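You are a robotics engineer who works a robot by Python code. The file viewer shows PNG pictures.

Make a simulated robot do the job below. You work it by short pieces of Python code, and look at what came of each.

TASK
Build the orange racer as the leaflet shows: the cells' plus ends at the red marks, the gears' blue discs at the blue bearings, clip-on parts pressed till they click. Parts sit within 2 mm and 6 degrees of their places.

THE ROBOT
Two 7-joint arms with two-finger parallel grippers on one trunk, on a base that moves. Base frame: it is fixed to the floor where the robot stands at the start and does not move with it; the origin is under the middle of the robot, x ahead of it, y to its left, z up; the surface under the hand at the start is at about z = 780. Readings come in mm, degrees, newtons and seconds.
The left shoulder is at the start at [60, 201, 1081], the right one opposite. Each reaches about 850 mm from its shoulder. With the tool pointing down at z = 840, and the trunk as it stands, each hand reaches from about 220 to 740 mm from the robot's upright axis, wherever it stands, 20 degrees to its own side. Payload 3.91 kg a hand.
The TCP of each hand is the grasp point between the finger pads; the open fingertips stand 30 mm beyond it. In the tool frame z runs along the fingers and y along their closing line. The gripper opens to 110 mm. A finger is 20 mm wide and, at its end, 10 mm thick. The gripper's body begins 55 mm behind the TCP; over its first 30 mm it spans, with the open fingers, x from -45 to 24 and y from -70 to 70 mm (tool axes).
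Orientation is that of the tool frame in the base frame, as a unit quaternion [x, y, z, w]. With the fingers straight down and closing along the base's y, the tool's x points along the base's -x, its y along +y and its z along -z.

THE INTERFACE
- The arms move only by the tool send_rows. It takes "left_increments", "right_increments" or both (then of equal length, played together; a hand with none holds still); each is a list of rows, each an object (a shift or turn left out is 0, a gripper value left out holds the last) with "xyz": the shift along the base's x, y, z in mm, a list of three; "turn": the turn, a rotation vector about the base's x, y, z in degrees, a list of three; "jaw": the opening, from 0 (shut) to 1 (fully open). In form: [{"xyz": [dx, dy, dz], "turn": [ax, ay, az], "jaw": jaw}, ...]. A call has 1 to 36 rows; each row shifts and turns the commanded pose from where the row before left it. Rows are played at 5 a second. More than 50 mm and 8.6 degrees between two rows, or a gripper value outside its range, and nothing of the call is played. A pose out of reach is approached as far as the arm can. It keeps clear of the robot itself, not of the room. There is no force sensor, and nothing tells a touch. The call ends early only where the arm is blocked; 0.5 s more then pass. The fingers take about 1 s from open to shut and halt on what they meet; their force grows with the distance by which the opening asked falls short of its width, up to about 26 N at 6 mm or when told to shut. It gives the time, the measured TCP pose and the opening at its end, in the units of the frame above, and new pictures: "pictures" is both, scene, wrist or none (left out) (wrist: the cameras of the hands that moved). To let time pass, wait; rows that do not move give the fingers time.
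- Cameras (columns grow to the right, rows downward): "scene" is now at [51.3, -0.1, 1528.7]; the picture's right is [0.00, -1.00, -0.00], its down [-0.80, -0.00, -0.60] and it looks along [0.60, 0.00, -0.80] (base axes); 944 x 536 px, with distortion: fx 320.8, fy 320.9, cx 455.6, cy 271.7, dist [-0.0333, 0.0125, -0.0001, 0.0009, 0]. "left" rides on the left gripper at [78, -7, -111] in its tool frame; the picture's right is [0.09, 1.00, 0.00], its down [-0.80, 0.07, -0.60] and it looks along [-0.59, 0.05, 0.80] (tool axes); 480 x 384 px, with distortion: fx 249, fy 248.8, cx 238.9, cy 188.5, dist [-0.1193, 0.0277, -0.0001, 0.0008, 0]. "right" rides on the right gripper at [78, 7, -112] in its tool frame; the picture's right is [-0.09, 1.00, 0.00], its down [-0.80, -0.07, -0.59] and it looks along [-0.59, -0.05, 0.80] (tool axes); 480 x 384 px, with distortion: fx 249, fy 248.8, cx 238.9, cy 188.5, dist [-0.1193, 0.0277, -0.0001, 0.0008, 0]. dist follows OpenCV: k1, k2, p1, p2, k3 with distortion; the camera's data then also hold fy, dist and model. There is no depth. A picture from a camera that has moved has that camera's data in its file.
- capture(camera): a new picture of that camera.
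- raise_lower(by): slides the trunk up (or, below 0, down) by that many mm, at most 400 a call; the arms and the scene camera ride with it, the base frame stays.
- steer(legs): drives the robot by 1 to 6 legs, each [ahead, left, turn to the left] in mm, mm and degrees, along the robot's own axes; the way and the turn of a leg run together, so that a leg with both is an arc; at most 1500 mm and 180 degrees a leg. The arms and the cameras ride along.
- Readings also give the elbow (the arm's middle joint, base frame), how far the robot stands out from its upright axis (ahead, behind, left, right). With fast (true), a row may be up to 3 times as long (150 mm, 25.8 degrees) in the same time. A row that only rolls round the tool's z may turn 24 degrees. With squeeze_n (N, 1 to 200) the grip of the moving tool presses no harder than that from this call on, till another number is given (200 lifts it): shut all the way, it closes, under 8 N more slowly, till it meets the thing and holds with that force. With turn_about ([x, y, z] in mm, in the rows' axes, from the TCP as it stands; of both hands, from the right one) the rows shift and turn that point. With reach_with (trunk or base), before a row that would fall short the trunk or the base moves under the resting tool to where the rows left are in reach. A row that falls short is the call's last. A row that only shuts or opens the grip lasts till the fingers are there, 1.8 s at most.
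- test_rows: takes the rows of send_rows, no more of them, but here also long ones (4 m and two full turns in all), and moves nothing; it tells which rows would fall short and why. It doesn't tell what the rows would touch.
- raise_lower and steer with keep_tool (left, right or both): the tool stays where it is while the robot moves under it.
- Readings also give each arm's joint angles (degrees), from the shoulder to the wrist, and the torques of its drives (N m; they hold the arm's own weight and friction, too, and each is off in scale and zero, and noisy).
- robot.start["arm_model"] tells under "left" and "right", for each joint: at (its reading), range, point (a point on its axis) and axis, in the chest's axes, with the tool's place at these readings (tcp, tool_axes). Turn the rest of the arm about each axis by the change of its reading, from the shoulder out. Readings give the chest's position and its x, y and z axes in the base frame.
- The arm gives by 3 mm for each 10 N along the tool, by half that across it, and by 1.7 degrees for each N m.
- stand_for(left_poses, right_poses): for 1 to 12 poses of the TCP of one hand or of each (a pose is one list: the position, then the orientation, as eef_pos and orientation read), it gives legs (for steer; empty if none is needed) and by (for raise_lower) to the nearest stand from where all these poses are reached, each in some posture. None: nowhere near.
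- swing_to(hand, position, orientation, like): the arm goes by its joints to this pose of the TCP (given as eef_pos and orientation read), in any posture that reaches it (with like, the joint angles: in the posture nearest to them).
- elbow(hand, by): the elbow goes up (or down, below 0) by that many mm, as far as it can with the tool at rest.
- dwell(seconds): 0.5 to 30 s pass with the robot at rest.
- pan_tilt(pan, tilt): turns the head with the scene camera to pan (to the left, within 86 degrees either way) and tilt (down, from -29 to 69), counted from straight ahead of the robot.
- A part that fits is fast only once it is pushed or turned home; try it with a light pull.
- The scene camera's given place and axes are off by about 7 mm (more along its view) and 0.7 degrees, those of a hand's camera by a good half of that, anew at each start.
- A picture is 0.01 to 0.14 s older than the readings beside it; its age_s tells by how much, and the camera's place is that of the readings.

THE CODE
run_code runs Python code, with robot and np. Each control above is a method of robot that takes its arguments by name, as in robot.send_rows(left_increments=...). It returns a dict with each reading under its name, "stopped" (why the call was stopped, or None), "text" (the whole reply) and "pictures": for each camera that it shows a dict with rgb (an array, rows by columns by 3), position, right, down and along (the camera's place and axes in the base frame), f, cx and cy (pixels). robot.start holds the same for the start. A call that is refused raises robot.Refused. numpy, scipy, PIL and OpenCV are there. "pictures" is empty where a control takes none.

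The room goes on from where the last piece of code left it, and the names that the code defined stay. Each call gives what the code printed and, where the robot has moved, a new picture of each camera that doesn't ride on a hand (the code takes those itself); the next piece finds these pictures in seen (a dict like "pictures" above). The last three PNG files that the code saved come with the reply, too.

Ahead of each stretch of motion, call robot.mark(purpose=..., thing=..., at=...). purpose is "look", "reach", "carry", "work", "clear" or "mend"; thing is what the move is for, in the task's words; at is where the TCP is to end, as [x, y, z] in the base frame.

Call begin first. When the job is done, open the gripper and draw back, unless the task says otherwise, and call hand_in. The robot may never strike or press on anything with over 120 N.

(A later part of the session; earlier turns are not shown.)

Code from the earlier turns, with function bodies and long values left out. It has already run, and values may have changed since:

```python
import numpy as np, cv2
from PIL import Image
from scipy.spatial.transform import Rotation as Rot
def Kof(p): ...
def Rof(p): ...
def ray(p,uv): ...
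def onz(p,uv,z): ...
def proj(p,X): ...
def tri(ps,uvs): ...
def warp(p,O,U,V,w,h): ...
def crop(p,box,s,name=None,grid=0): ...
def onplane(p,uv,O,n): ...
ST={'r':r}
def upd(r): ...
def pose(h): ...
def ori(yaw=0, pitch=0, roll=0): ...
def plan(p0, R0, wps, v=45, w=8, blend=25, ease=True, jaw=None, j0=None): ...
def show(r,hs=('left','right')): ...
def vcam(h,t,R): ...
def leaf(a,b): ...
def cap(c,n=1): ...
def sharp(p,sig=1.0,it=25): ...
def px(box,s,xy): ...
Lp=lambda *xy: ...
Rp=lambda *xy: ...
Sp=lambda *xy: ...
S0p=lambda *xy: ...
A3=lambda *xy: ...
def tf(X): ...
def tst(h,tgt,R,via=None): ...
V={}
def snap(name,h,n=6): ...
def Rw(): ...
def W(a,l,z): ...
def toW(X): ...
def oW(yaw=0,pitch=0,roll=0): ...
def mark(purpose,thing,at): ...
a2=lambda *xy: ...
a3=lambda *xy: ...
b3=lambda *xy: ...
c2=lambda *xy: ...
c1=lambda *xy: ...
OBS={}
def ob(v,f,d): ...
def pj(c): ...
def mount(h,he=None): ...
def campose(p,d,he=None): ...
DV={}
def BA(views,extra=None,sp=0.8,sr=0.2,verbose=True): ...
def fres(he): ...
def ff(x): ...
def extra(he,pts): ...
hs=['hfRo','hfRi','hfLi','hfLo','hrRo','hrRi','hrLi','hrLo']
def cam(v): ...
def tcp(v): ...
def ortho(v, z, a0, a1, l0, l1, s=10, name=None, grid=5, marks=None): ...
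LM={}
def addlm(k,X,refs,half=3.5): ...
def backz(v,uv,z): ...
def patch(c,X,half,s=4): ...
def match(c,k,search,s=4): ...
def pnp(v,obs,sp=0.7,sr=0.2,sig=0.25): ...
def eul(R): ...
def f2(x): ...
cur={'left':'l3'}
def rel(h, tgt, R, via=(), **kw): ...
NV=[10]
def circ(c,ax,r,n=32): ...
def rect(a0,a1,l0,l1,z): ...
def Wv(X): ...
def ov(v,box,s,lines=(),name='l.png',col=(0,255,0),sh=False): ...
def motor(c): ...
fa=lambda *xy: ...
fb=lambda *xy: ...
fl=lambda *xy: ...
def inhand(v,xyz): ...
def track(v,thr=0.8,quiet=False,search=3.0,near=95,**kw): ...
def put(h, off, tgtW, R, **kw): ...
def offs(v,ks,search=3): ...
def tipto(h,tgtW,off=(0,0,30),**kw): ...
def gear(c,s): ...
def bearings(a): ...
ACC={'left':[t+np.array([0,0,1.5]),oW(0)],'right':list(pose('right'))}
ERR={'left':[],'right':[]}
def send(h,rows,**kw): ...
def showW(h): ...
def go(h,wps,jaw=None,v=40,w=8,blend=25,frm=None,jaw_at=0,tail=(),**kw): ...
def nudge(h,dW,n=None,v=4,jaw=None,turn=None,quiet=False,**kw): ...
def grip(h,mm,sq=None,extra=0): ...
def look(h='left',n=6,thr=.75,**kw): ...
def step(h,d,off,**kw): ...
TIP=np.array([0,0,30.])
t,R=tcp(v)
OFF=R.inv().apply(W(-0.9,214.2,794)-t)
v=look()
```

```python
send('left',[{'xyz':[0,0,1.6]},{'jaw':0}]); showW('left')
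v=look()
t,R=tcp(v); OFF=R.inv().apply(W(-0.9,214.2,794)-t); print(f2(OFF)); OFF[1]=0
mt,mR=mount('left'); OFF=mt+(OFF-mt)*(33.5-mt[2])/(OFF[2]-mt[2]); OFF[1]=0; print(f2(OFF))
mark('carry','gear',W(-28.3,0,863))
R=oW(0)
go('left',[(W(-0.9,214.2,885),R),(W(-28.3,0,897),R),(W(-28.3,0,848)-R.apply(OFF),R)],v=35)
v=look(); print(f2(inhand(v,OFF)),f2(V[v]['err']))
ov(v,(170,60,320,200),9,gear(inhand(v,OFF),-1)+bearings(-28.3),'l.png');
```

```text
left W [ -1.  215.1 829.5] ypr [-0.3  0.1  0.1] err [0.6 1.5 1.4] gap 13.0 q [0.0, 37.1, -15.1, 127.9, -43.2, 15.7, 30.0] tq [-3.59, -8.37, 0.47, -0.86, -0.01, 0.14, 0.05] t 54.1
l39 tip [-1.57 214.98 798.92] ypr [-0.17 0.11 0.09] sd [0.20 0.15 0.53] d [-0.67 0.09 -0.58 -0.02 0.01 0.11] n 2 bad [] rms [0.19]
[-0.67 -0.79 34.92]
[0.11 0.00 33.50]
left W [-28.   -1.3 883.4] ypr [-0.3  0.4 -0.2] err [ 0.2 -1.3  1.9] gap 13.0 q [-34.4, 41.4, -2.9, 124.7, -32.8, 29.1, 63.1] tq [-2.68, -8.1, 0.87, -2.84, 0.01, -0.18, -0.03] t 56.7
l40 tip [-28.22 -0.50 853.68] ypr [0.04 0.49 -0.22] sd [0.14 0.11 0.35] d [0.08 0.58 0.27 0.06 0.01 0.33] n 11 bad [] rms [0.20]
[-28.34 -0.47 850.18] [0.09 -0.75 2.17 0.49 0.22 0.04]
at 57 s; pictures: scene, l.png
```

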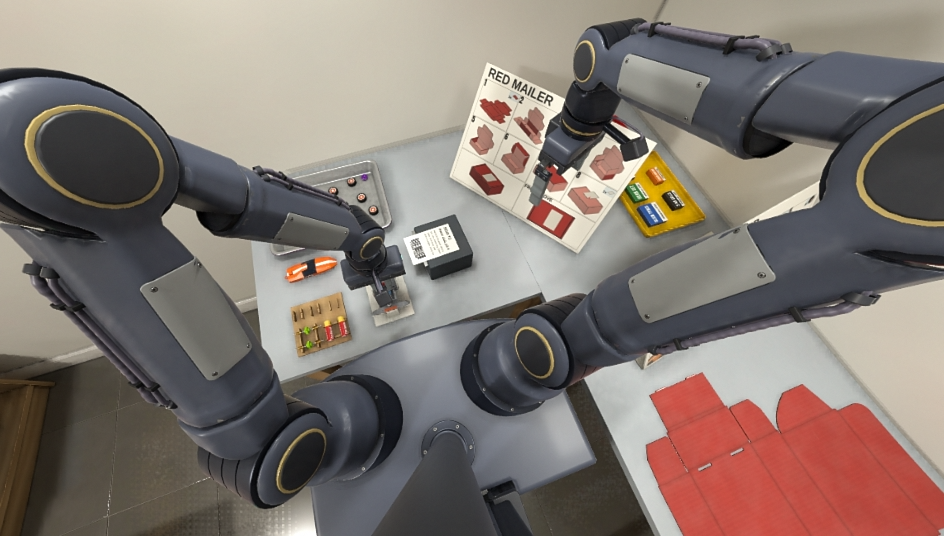

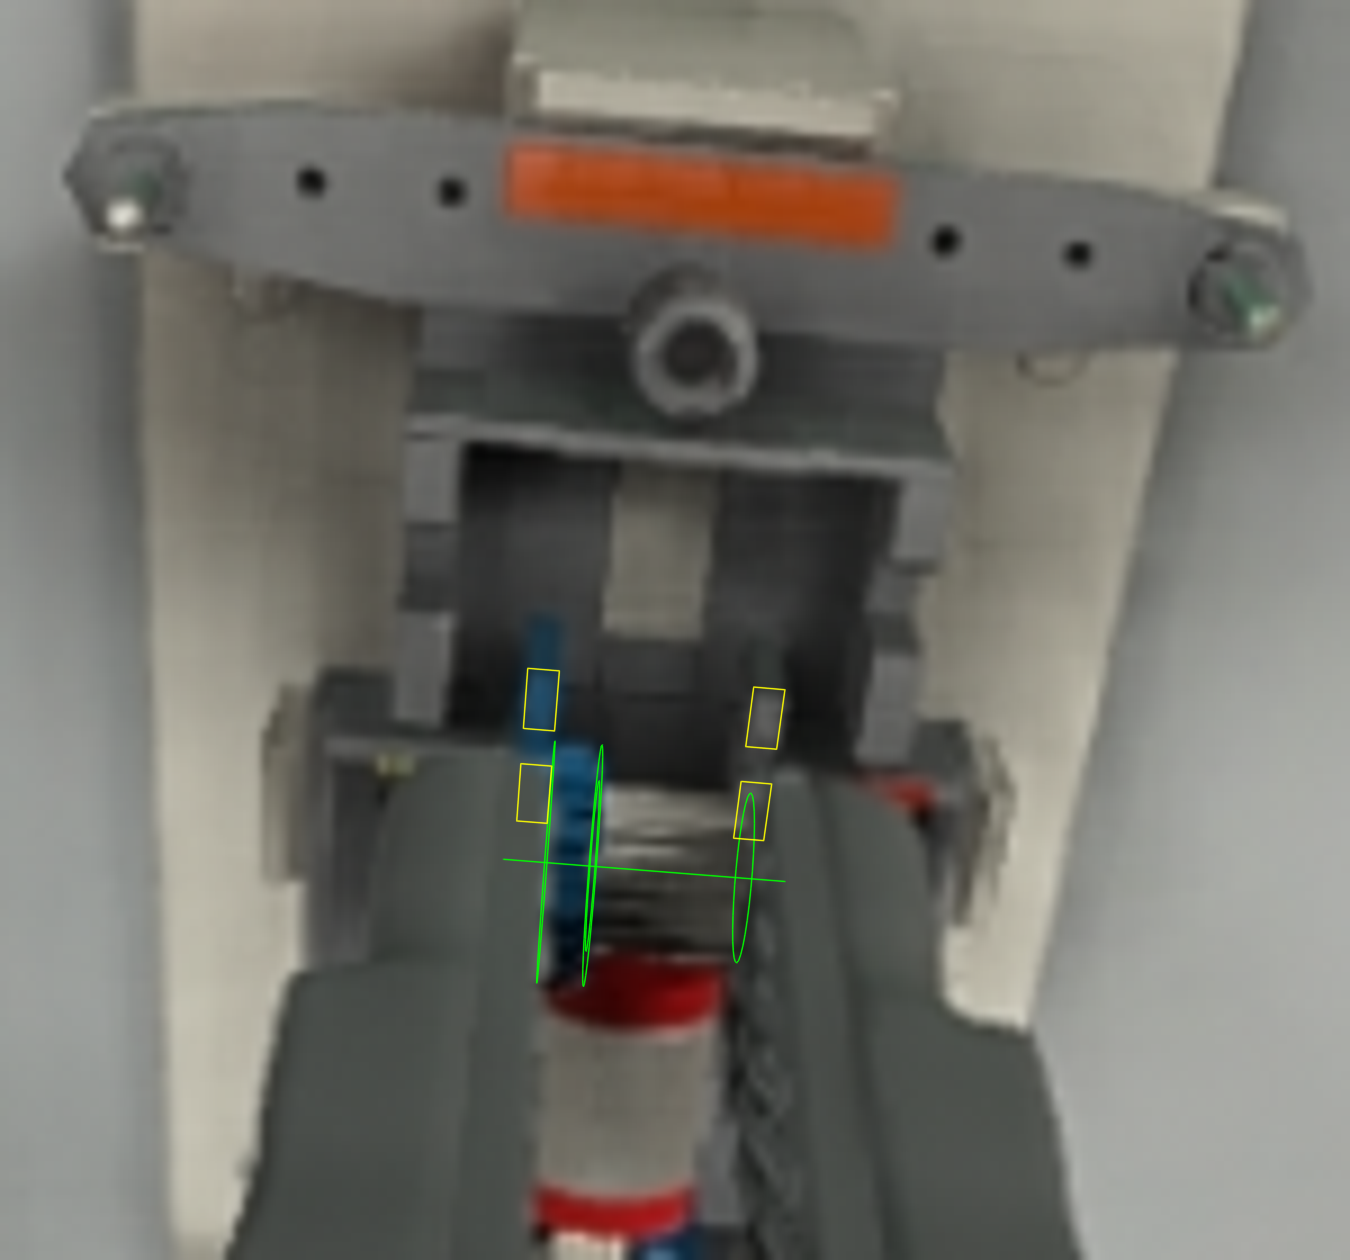

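```python
def servo(h,off,xy,zs,tol=(0.6,0.5),gain=0.8,v=2.5,maxfix=2):
    b=inhand(cur[h],off)
    for z in zs:
        n=0
        while True:
            e=np.array(xy)-b[:2]
            ok=(np.abs(e)<tol).all() or z==zs[0] and n==0
            if ok or n>=maxfix: break
            b=step(h,np.r_[e*gain,-0.3],off); n+=1
        if not ok: print('not aligned'); return b
        b=step(h,np.r_[e*gain,z-b[2]],off,v=v)
        if b[2]>z+1.8: print('short'); return b
    return b
OFF=np.array([0.3,0,33.5])
b=servo('left',OFF,(-28.3,0),[842,838,834.5])
```

```text
l41 cmd [0.19 0.37 -8.18] got [0.41 0.76 -8.25] now [-28.12 0.29 841.93] ypr [-0.16 0.32 -0.22] n 9 err [0.31 -0.27 2.11] gap 13.0 tq [-3.03, -7.78, 0.95, -2.99, 0.02, -0.15, 0.0]
l42 cmd [-0.15 -0.23 -3.93] got [-0.30 0.34 -3.58] now [-28.41 0.63 838.35] ypr [-0.17 0.30 -0.07] n 8 err [0.08 0.31 2.46] gap 13.0 tq [-3.05, -7.8, 0.67, -2.94, 0.01, -0.1, 0.0]
l43 cmd [0.09 -0.50 -0.30] got [-0.19 -1.25 -0.94] now [-28.61 -0.62 837.41] ypr [-0.12 0.33 -0.21] n 9 err [-0.13 -0.45 1.82] gap 13.0 tq [-3.59, -7.88, 0.63, -2.82, 0.02, -0.14, 0.08]
l44 cmd [0.25 0.50 -0.30] got [0.28 0.54 -0.43] now [-28.33 -0.09 836.99] ypr [-0.13 0.29 -0.21] n 9 err [-0.09 -0.39 1.69] gap 13.0 tq [-3.03, -7.77, 0.85, -2.45, -0.04, -0.2, -0.01]
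l45 cmd [0.02 0.07 -2.49] got [0.20 0.65 -2.10] now [-28.12 0.57 834.89] ypr [-0.21 0.33 -0.20] n 9 err [0.08 0.17 2.08] gap 13.0 tq [-3.5, -8.01, 0.72, -2.54, -0.03, -0.17, 0.09]
at 60 s; pictures: scene
```

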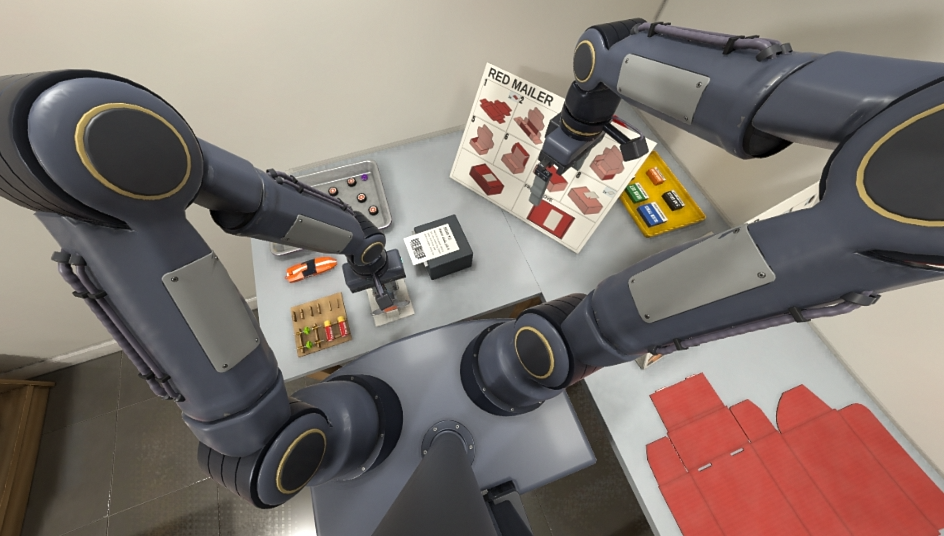

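```python
b=step('left',(-0.1,-0.3,-4.8),OFF,v=1.7)
ov(cur['left'],(190,90,300,190),8,gear(b,-1)+bearings(-28.3),'l.png');
```

```text
l46 cmd [-0.10 -0.30 -4.80] got [-0.40 -0.69 -3.92] now [-28.52 -0.12 830.97] ypr [-0.13 0.31 -0.20] n 9 err [-0.21 -0.20 2.96] gap 12.9 tq [-3.66, -6.75, 1.02, -2.18, 0.03, -0.56, 0.06]
at 61 s; pictures: scene, l.png
```

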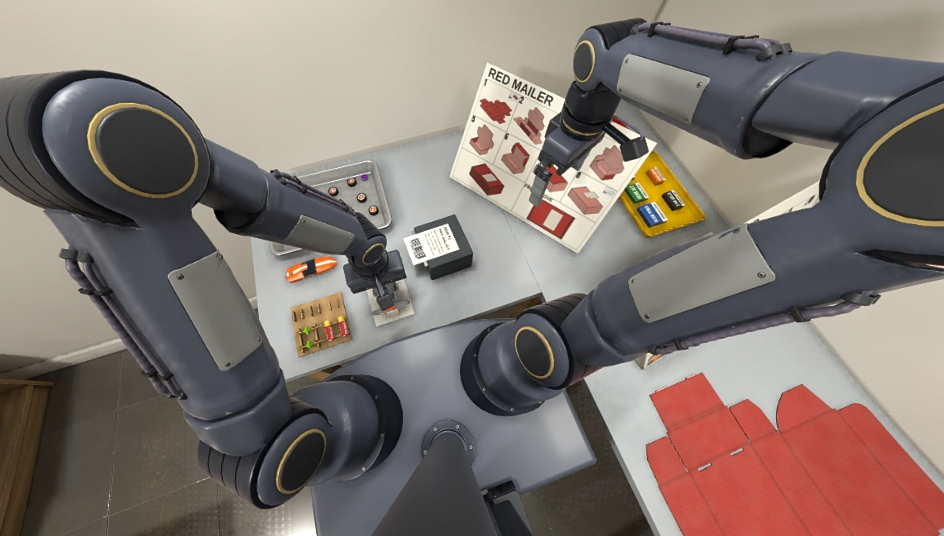

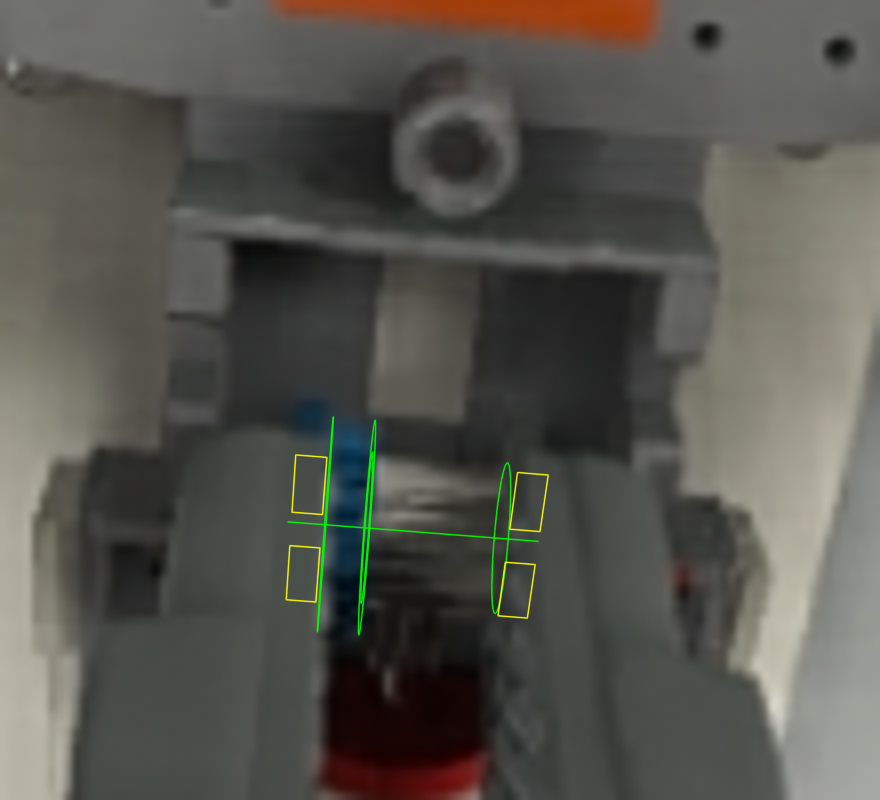

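```python
mark('clear','gear',W(-28.3,0,885))
send('left',[{'xyz':[0,0,1.0]},{'jaw':20/110}]); showW('left')
v=look()
A=ov(v,(190,90,300,190),8,[],None); B=ov(v,(190,90,300,190),8,gear((-28.3,0,830),-1)+bearings(-28.3),None)
Image.fromarray(np.hstack([A,B])).save('l.png')
ortho('l35',794.8,-92,-30,160,236,18,'a.png');
def post(): return [circ((61.5,0,z),(0,0,1),r) for z,r in ((821,4),(835,4),(835,2),(843,2))]
Image.fromarray(np.hstack([ov('l3',(45,185,105,230),14,post(),None),ov('l2',(198,185,258,230),14,post(),None)])).save('b.png')
```

```text
left W [-27.3   0.6 864.3] ypr [-0.5  0.4 -0.3] err [0.6 0.7 1.8] gap 19.7 q [-34.6, 45.0, -4.7, 124.5, -34.2, 25.4, 64.1] tq [-3.69, -7.79, 0.77, -2.57, -0.02, -0.42, 0.04] t 62.0
l47 tip [-27.91 0.07 834.21] ypr [-0.45 0.23 -0.25] sd [0.11 0.10 0.37] d [-0.68 -0.47 -0.09 -0.19 0.01 0.08] n 8 bad ['plfL'] rms [0.16]
at 62 s; pictures: scene, l.png, a.png, b.png
```

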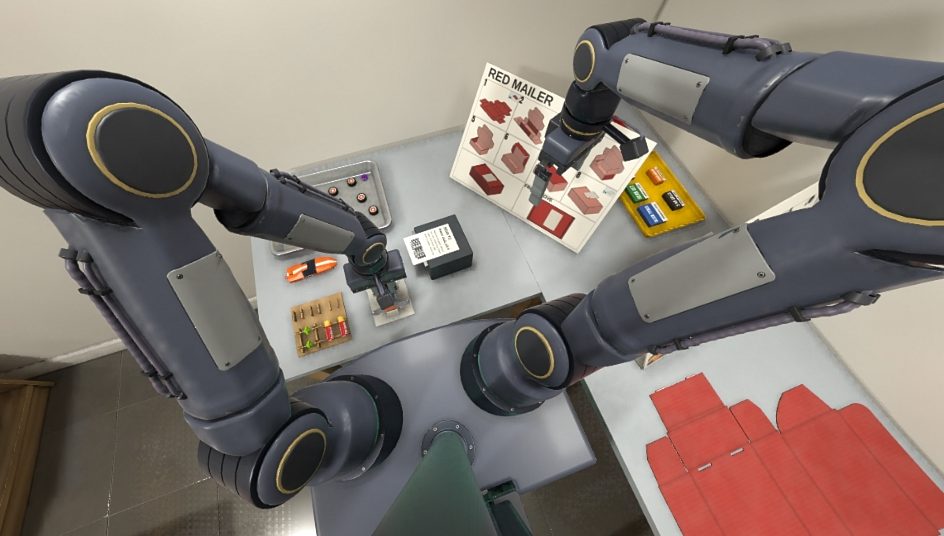

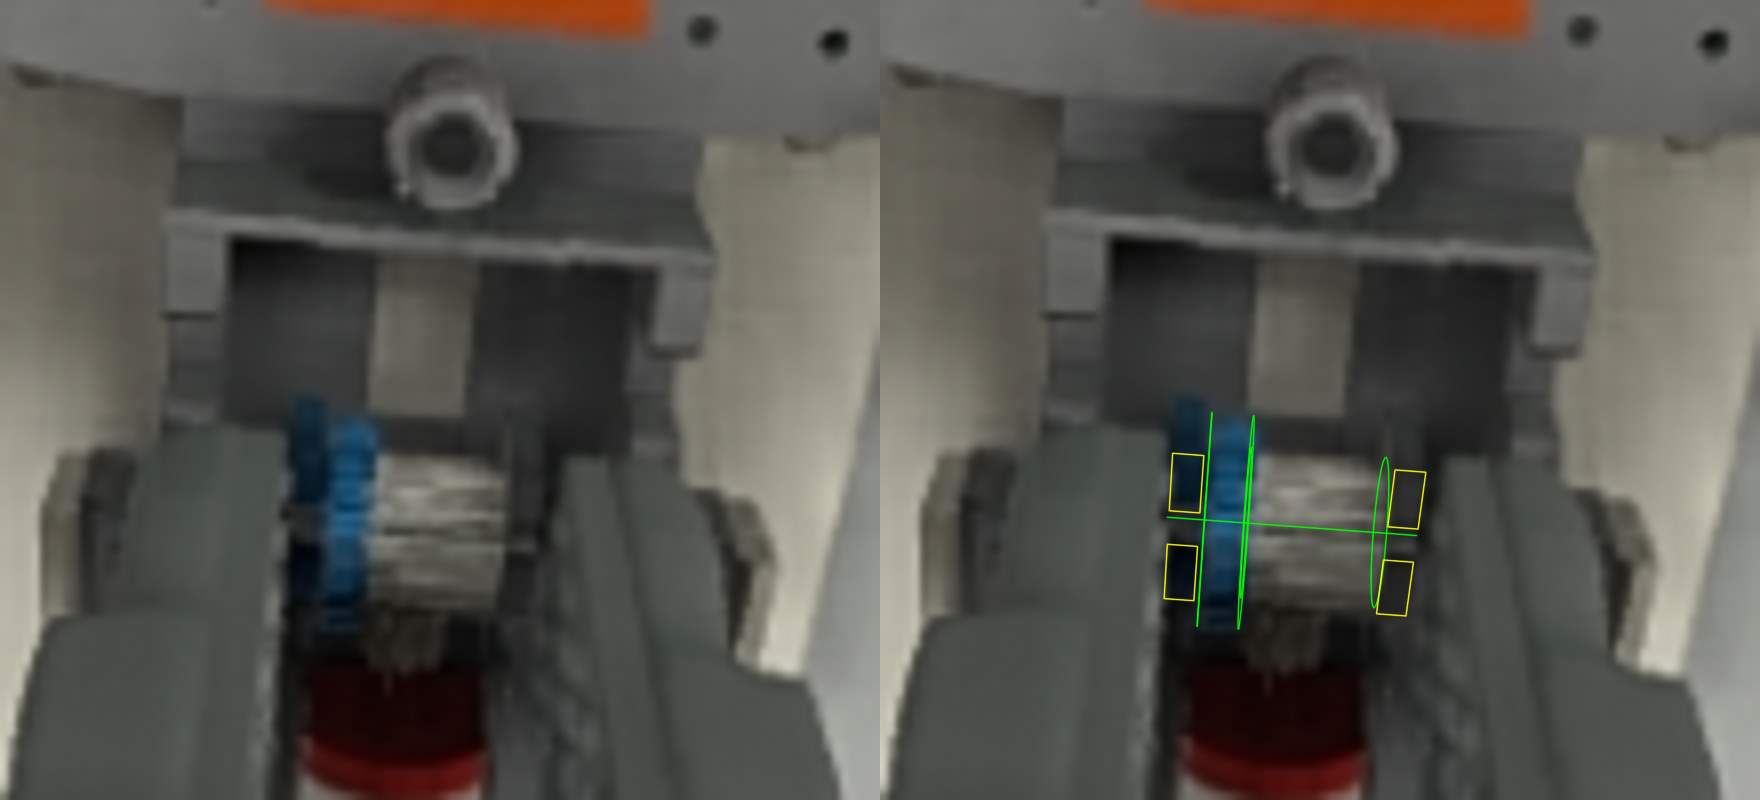

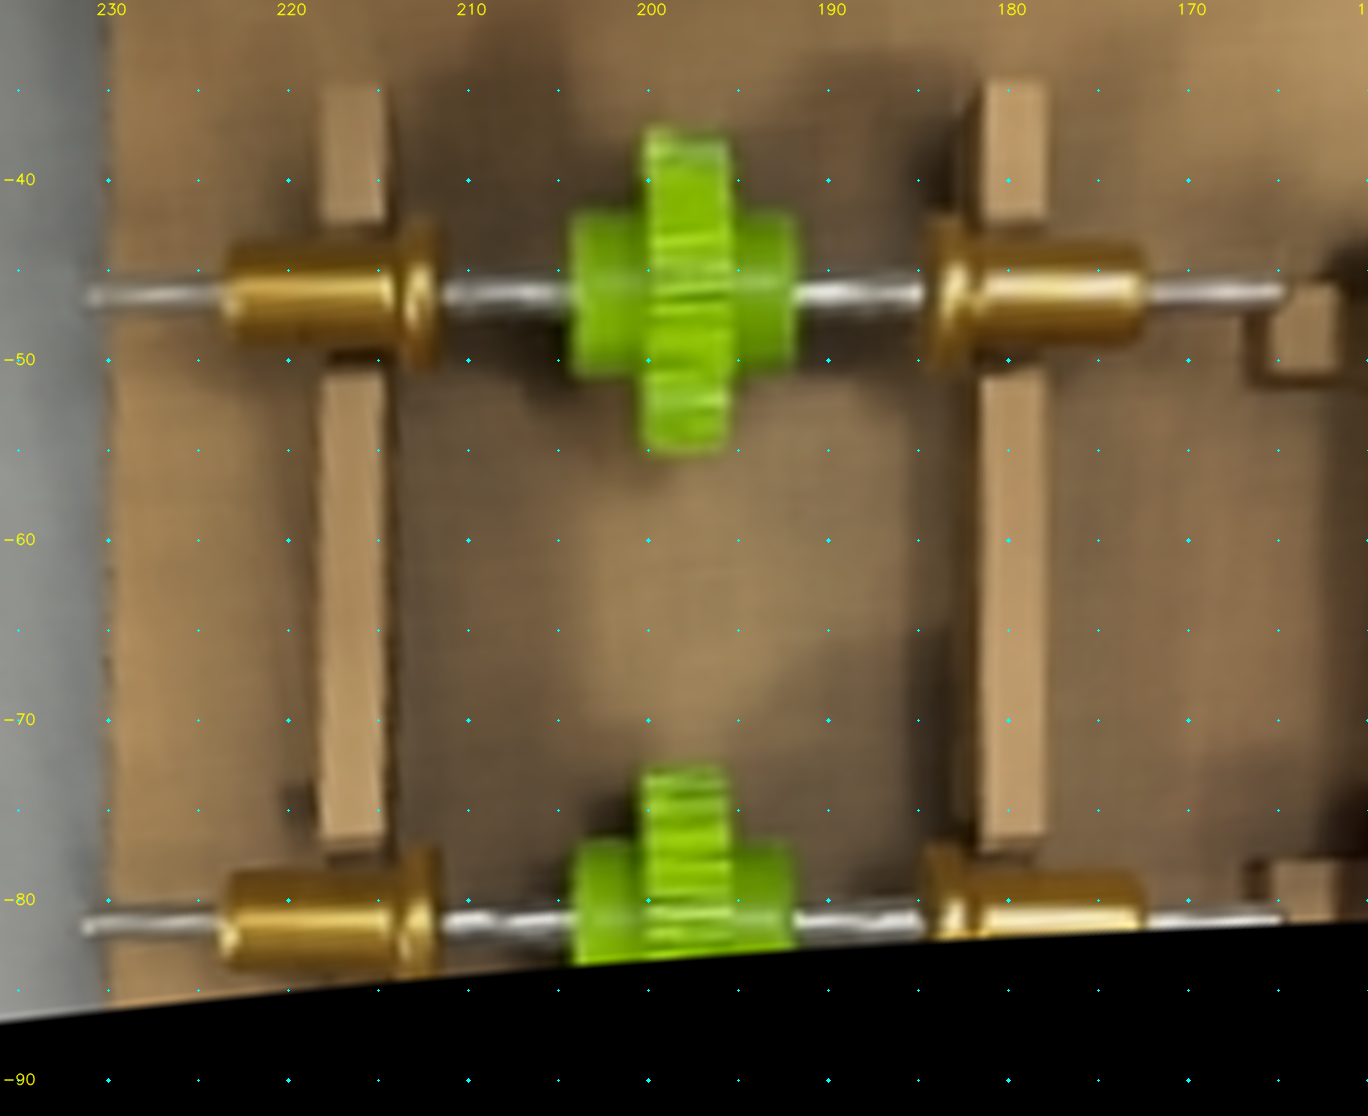

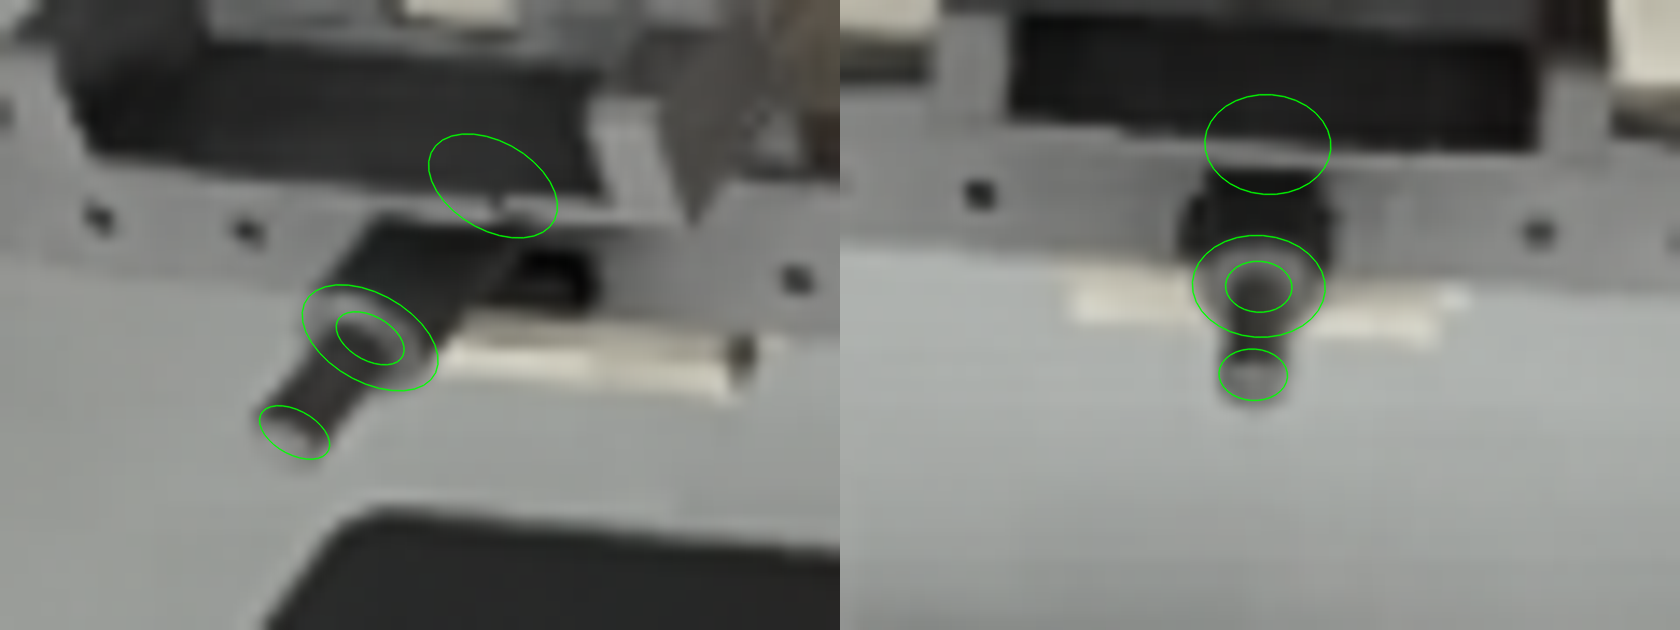

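```python
R=oW(0)
mark('work','motor',W(0,0,870))
send('left',plan(*ACC['left'],[(W(-28.3,0,878),R)],v=12)); 
go('left',[(W(0,0,878),R),(W(0,0,870),R)],jaw=8,v=14,blend=6,tail=[{'xyz':[0,0,-2.2]}]*3)
v=look(); print(f2(V[v]['err']))
def axle(c):
    c=np.array(c,float);L=np.array([0,1,0.]);o=[np.array([c-L*33.2,c+L*33.2])]
    for s in (1,-1): o+=[circ(c+s*L*y,L,r) for y,r in ((2.35,9),(6.2,4.6),(13.5,4.3),(15.3,4.3),(25.5,3))]
    return o
mark('reach','axle',W(-39.8,198,833))
go('left',[(W(0,0,893),R),(W(-39.8,198,880),R),(W(-39.8,198,842),R)],jaw=10,v=35)
v=look(); print(f2(V[v]['err']))
ov(v,(150,60,340,200),8,axle((-46.3,198,794.8)),'l.png');
```

```text
left W [ -0.1   0.5 865.9] ypr [-0.4  0.5  0.3] err [-0.1  0.5  2.5] gap 14.6 q [-31.8, 45.7, -4.1, 120.2, -33.4, 28.2, 60.3] tq [-3.92, -8.15, 0.92, -2.15, -0.02, -0.28, 0.06] t 65.2
l48 tip [-1.42 0.05 835.25] ypr [-0.11 0.39 0.18] sd [0.07 0.11 0.31] d [-1.59 -0.13 -0.65 -0.09 0.11 0.28] n 9 bad ['plusL'] rms [0.13]
[-1.52 -0.15 1.85 0.39 -0.18 -0.11]
left W [-42.3 200.  845.1] ypr [-0.4  0.5  0.3] err [-2.5  2.   3.1] gap 14.7 q [-7.9, 33.3, -20.7, 136.7, -48.6, 12.1, 38.5] tq [-2.52, -5.14, 0.33, -0.2, -0.01, -0.21, 0.01] t 67.5
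l49 tip [-42.25 200.76 814.74] ypr [-0.43 0.63 0.28] sd [0.43 0.52 0.60] d [0.06 0.41 -0.36 0.10 -0.05 -0.04] n 1 bad [] rms [0.03]
[-2.60 2.43 2.74 0.62 -0.28 -0.44]
at 68 s; pictures: scene, l.png
```

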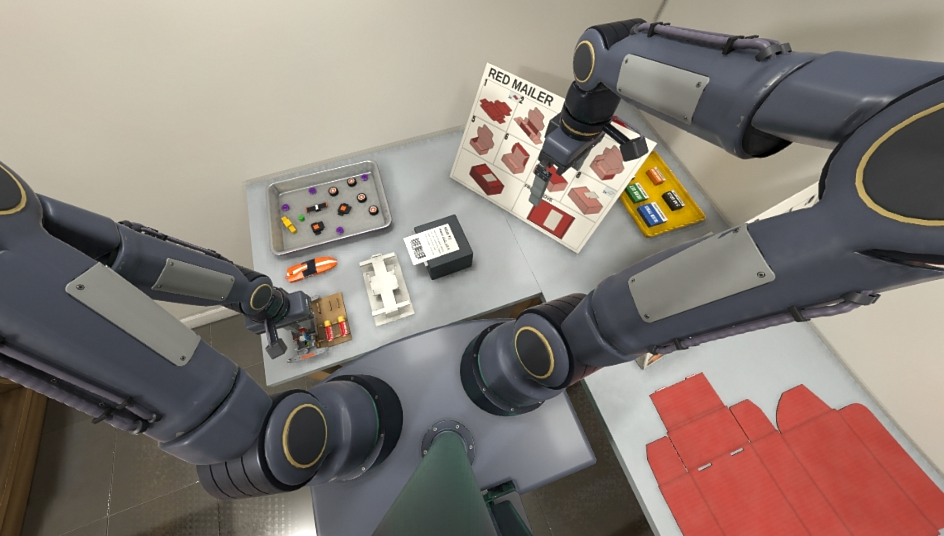

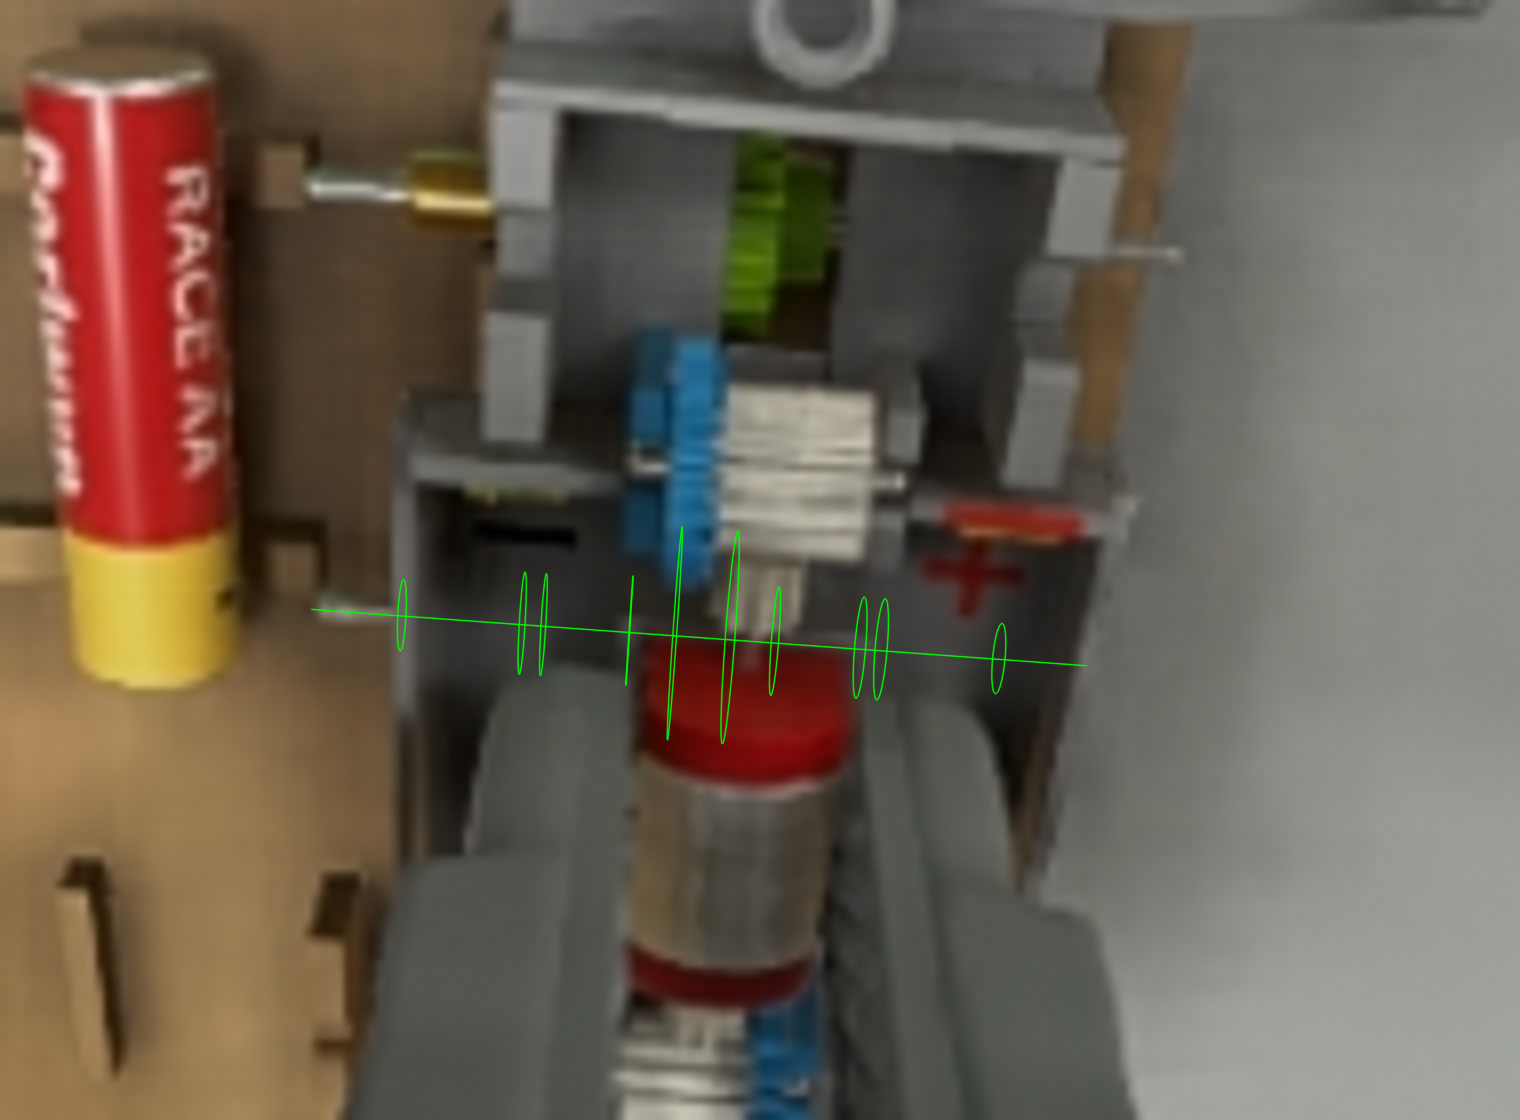

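```python
mark('mend','chassis',W(0,0,858))
R=oW(0)
send('left',[{'xyz':[0,0,z],'jaw':0} for z in (2,4,8,14,18,14,6)],squeeze_n=15); showW('left')
v=look(quiet=True)
crop(V[v],(0,0,480,240),4,'l.png')
```

```text
left W [-41.7 197.1 907.6] ypr [-0.6  0.5  0. ] err [-1.9 -0.9 -0.4] gap 14.6 q [-2.6, 17.7, -7.9, 136.7, -39.0, 29.5, 30.1] tq [-2.65, -5.21, 0.94, -3.2, 0.03, -0.05, 0.03] t 69.3
at 69 s; pictures: scene, l.png
```

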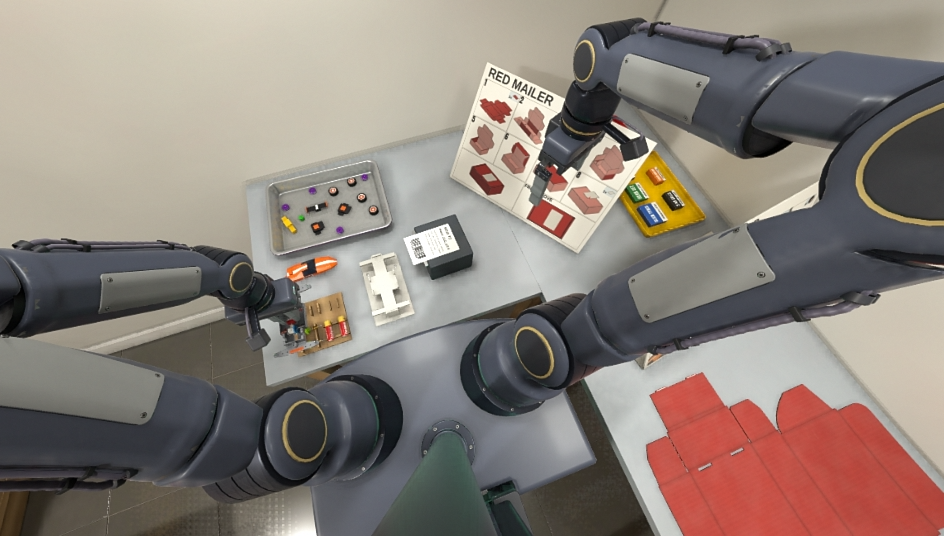

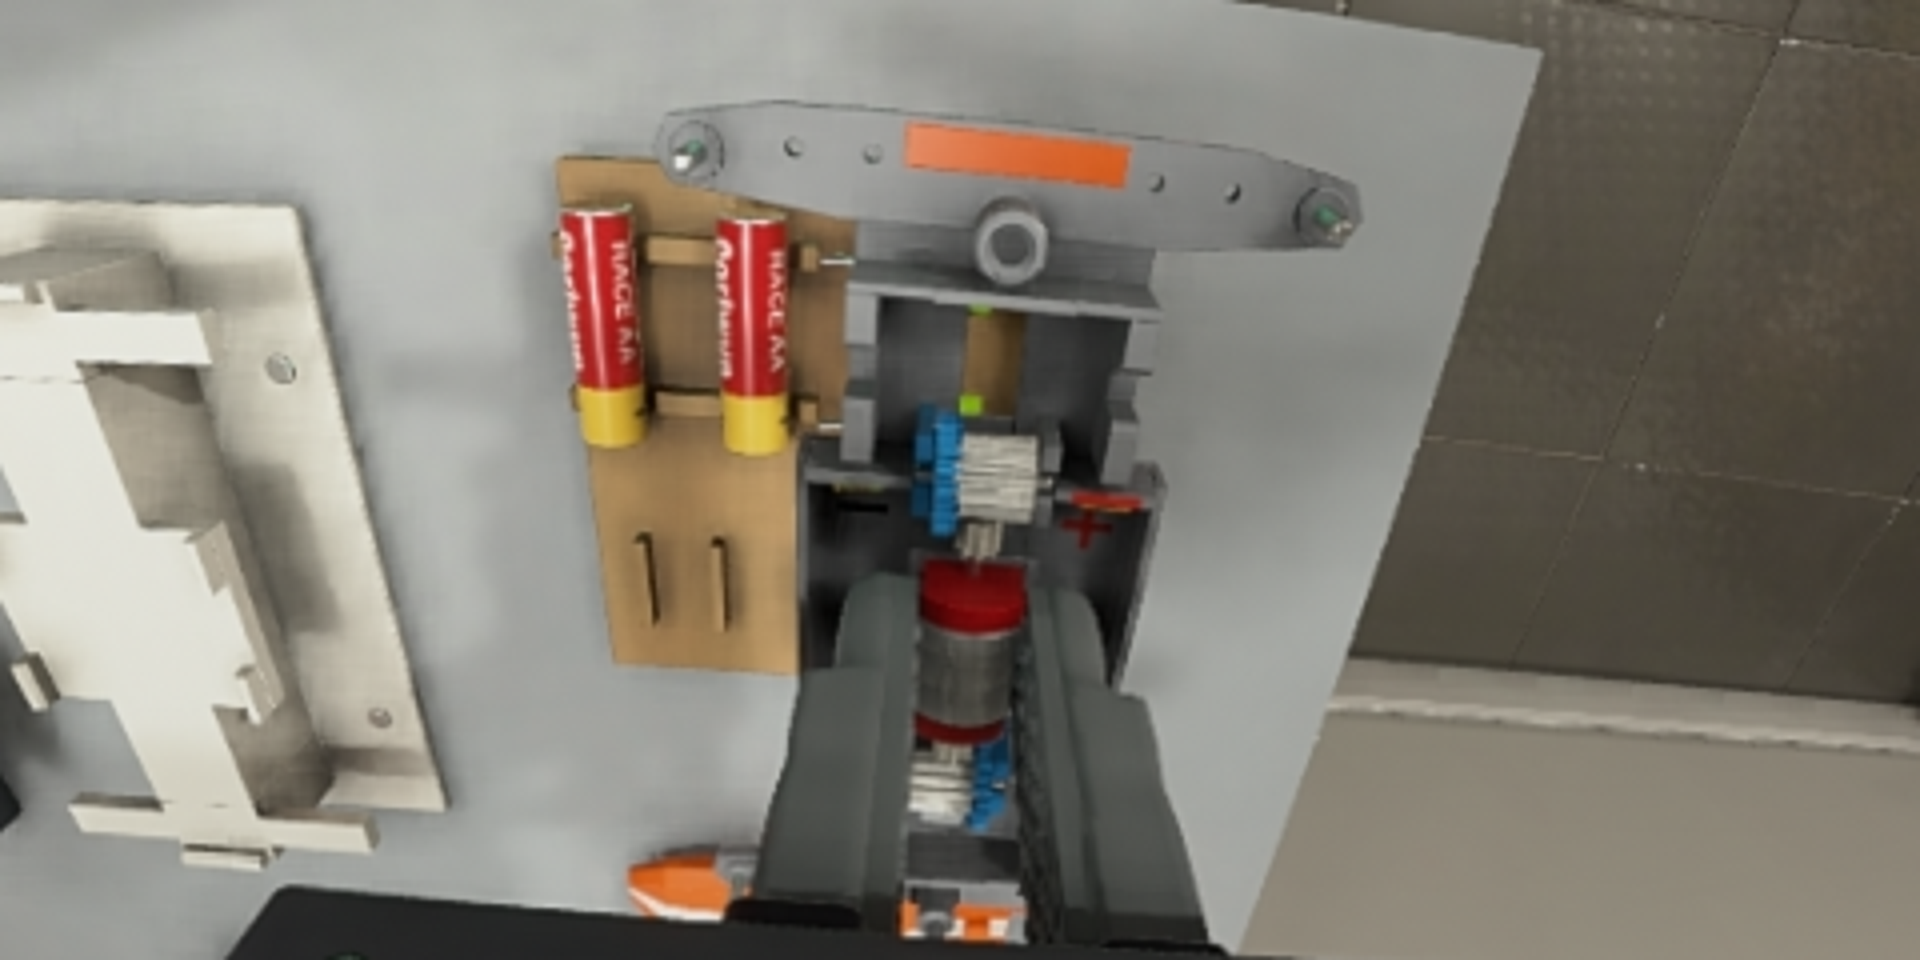

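```python
CH=set(hs+['plusL','plusR','minL','minR','oR0','oR1','oL0','oL1','redL','redR','blue_f0','blue_f1','gr_f0','gr_f1','prR'])
def track(v,thr=0.8,quiet=False,search=3.0,near=95,only=None,skip=(),**kw):
    DV[v]=np.zeros(6)
    for sr_ in (search,1.0):
        c=cam(v);obs={}
        for k in LM:
            if (only is not None and k not in only) or k in skip or k in GONE: continue
            m=match(c,k,sr_)
            if m is not None and m[1]>thr: obs[k]=m[0]
        tip=V[v]['tcp']+V[v]['R'].apply([0,0,30])
        nr={k:o for k,o in obs.items() if np.linalg.norm((LM[k]['X']-tip)[:2])<near}
        if len(nr)>=6: obs=nr
        e,sd=pnp(v,obs,**kw)
    good=[k for k in e if np.linalg.norm(e[k])<0.8]
    V[v]['obs']={k:obs[k] for k in good}
    t,R=tcp(v)
    if not quiet: print(v,'tip',f2(toW(t+R.apply([0,0,30]))),'ypr',f2(eul(R)),'sd',f2(sd),'d',f2(DV[v]),'n',len(good),'bad',[k for k in e if k not in good],'rms',f2([np.sqrt(np.mean([e[k]**2 for k in good]))] if good else []))
    return t,R
GONE=set()
def chassis_in_hand(v):
    V['tmp']=dict(V[v]); V['tmp']['tcp']=W(-1.4,0,858.5); V['tmp']['R']=oW(0)
    t,R=track('tmp',thr=.7,only=CH,sp=3,sr=1.0); return t,R
tc,Rc=chassis_in_hand(cur['left']); print(list(V['tmp']['obs']))
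tc2,Rc2=chassis_in_hand('l49')
# fixed marks: front stop corners
ob('l2',a2,dict(stR=(728,78),stL=(1010,106)))
ob('l3',a3,dict(stL=(243,10)))
ob('l40',lambda *xy: px((170,60),9,xy),dict(stR=(537,68),stL=(881,105)))
for k in ['stR','stL']:
    o=OBS[k];X,e=tri([cam(x) for x in o],list(o.values())); print(k,toW(X),np.array(e).ravel())
go('left',[(W(-1,0,900),R),(W(-1,0,875),R)],v=25)
v=look(skip=CH); print(list(V[v]['obs']))
crop(V[v],(100,0,400,240),6,'l.png')
```

```text
tmp tip [-1.11 -0.02 827.41] ypr [-0.15 -0.28 0.88] sd [0.11 0.16 1.07] d [-0.12 0.18 -1.09 -0.56 -0.74 -0.15] n 6 bad ['hfLi', 'hfLo', 'redL'] rms [0.26]
['hfRo', 'hfRi', 'oR0', 'oR1', 'oL0', 'oL1']
tmp tip [-1.02 0.29 827.24] ypr [0.19 -0.25 0.34] sd [0.08 0.14 0.56] d [0.33 0.33 -1.26 -0.35 -0.24 0.19] n 9 bad ['redL'] rms [0.28]
stR [-76.1 -12.  822.4] [-0.5  0.1  0.5 -0.1]
stL [-76.1  12.2 822.2] [-0.3  0.2 -0.   0.4  0.4 -0.4]
left W [ -1.8   0.6 876.2] ypr [-0.4  0.2 -0.2] err [-0.8  0.6  1.2] gap 14.6 q [-30.3, 43.6, -1.7, 120.4, -33.9, 30.5, 60.5] tq [-3.72, -8.67, 0.74, -2.89, 0.01, -0.01, 0.04] t 72.0
l51 tip [-2.01 -0.13 846.23] ypr [-0.33 0.24 -0.11] sd [0.26 0.20 0.45] d [-0.44 -0.80 0.03 0.02 -0.05 0.07] n 6 bad ['brL', 'h1Ln'] rms [0.22]
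['brR', 'bfR', 'plfL', 'h1Rn', 'h2Rn', 'h2Lf']
at 72 s; pictures: scene, l.png
```

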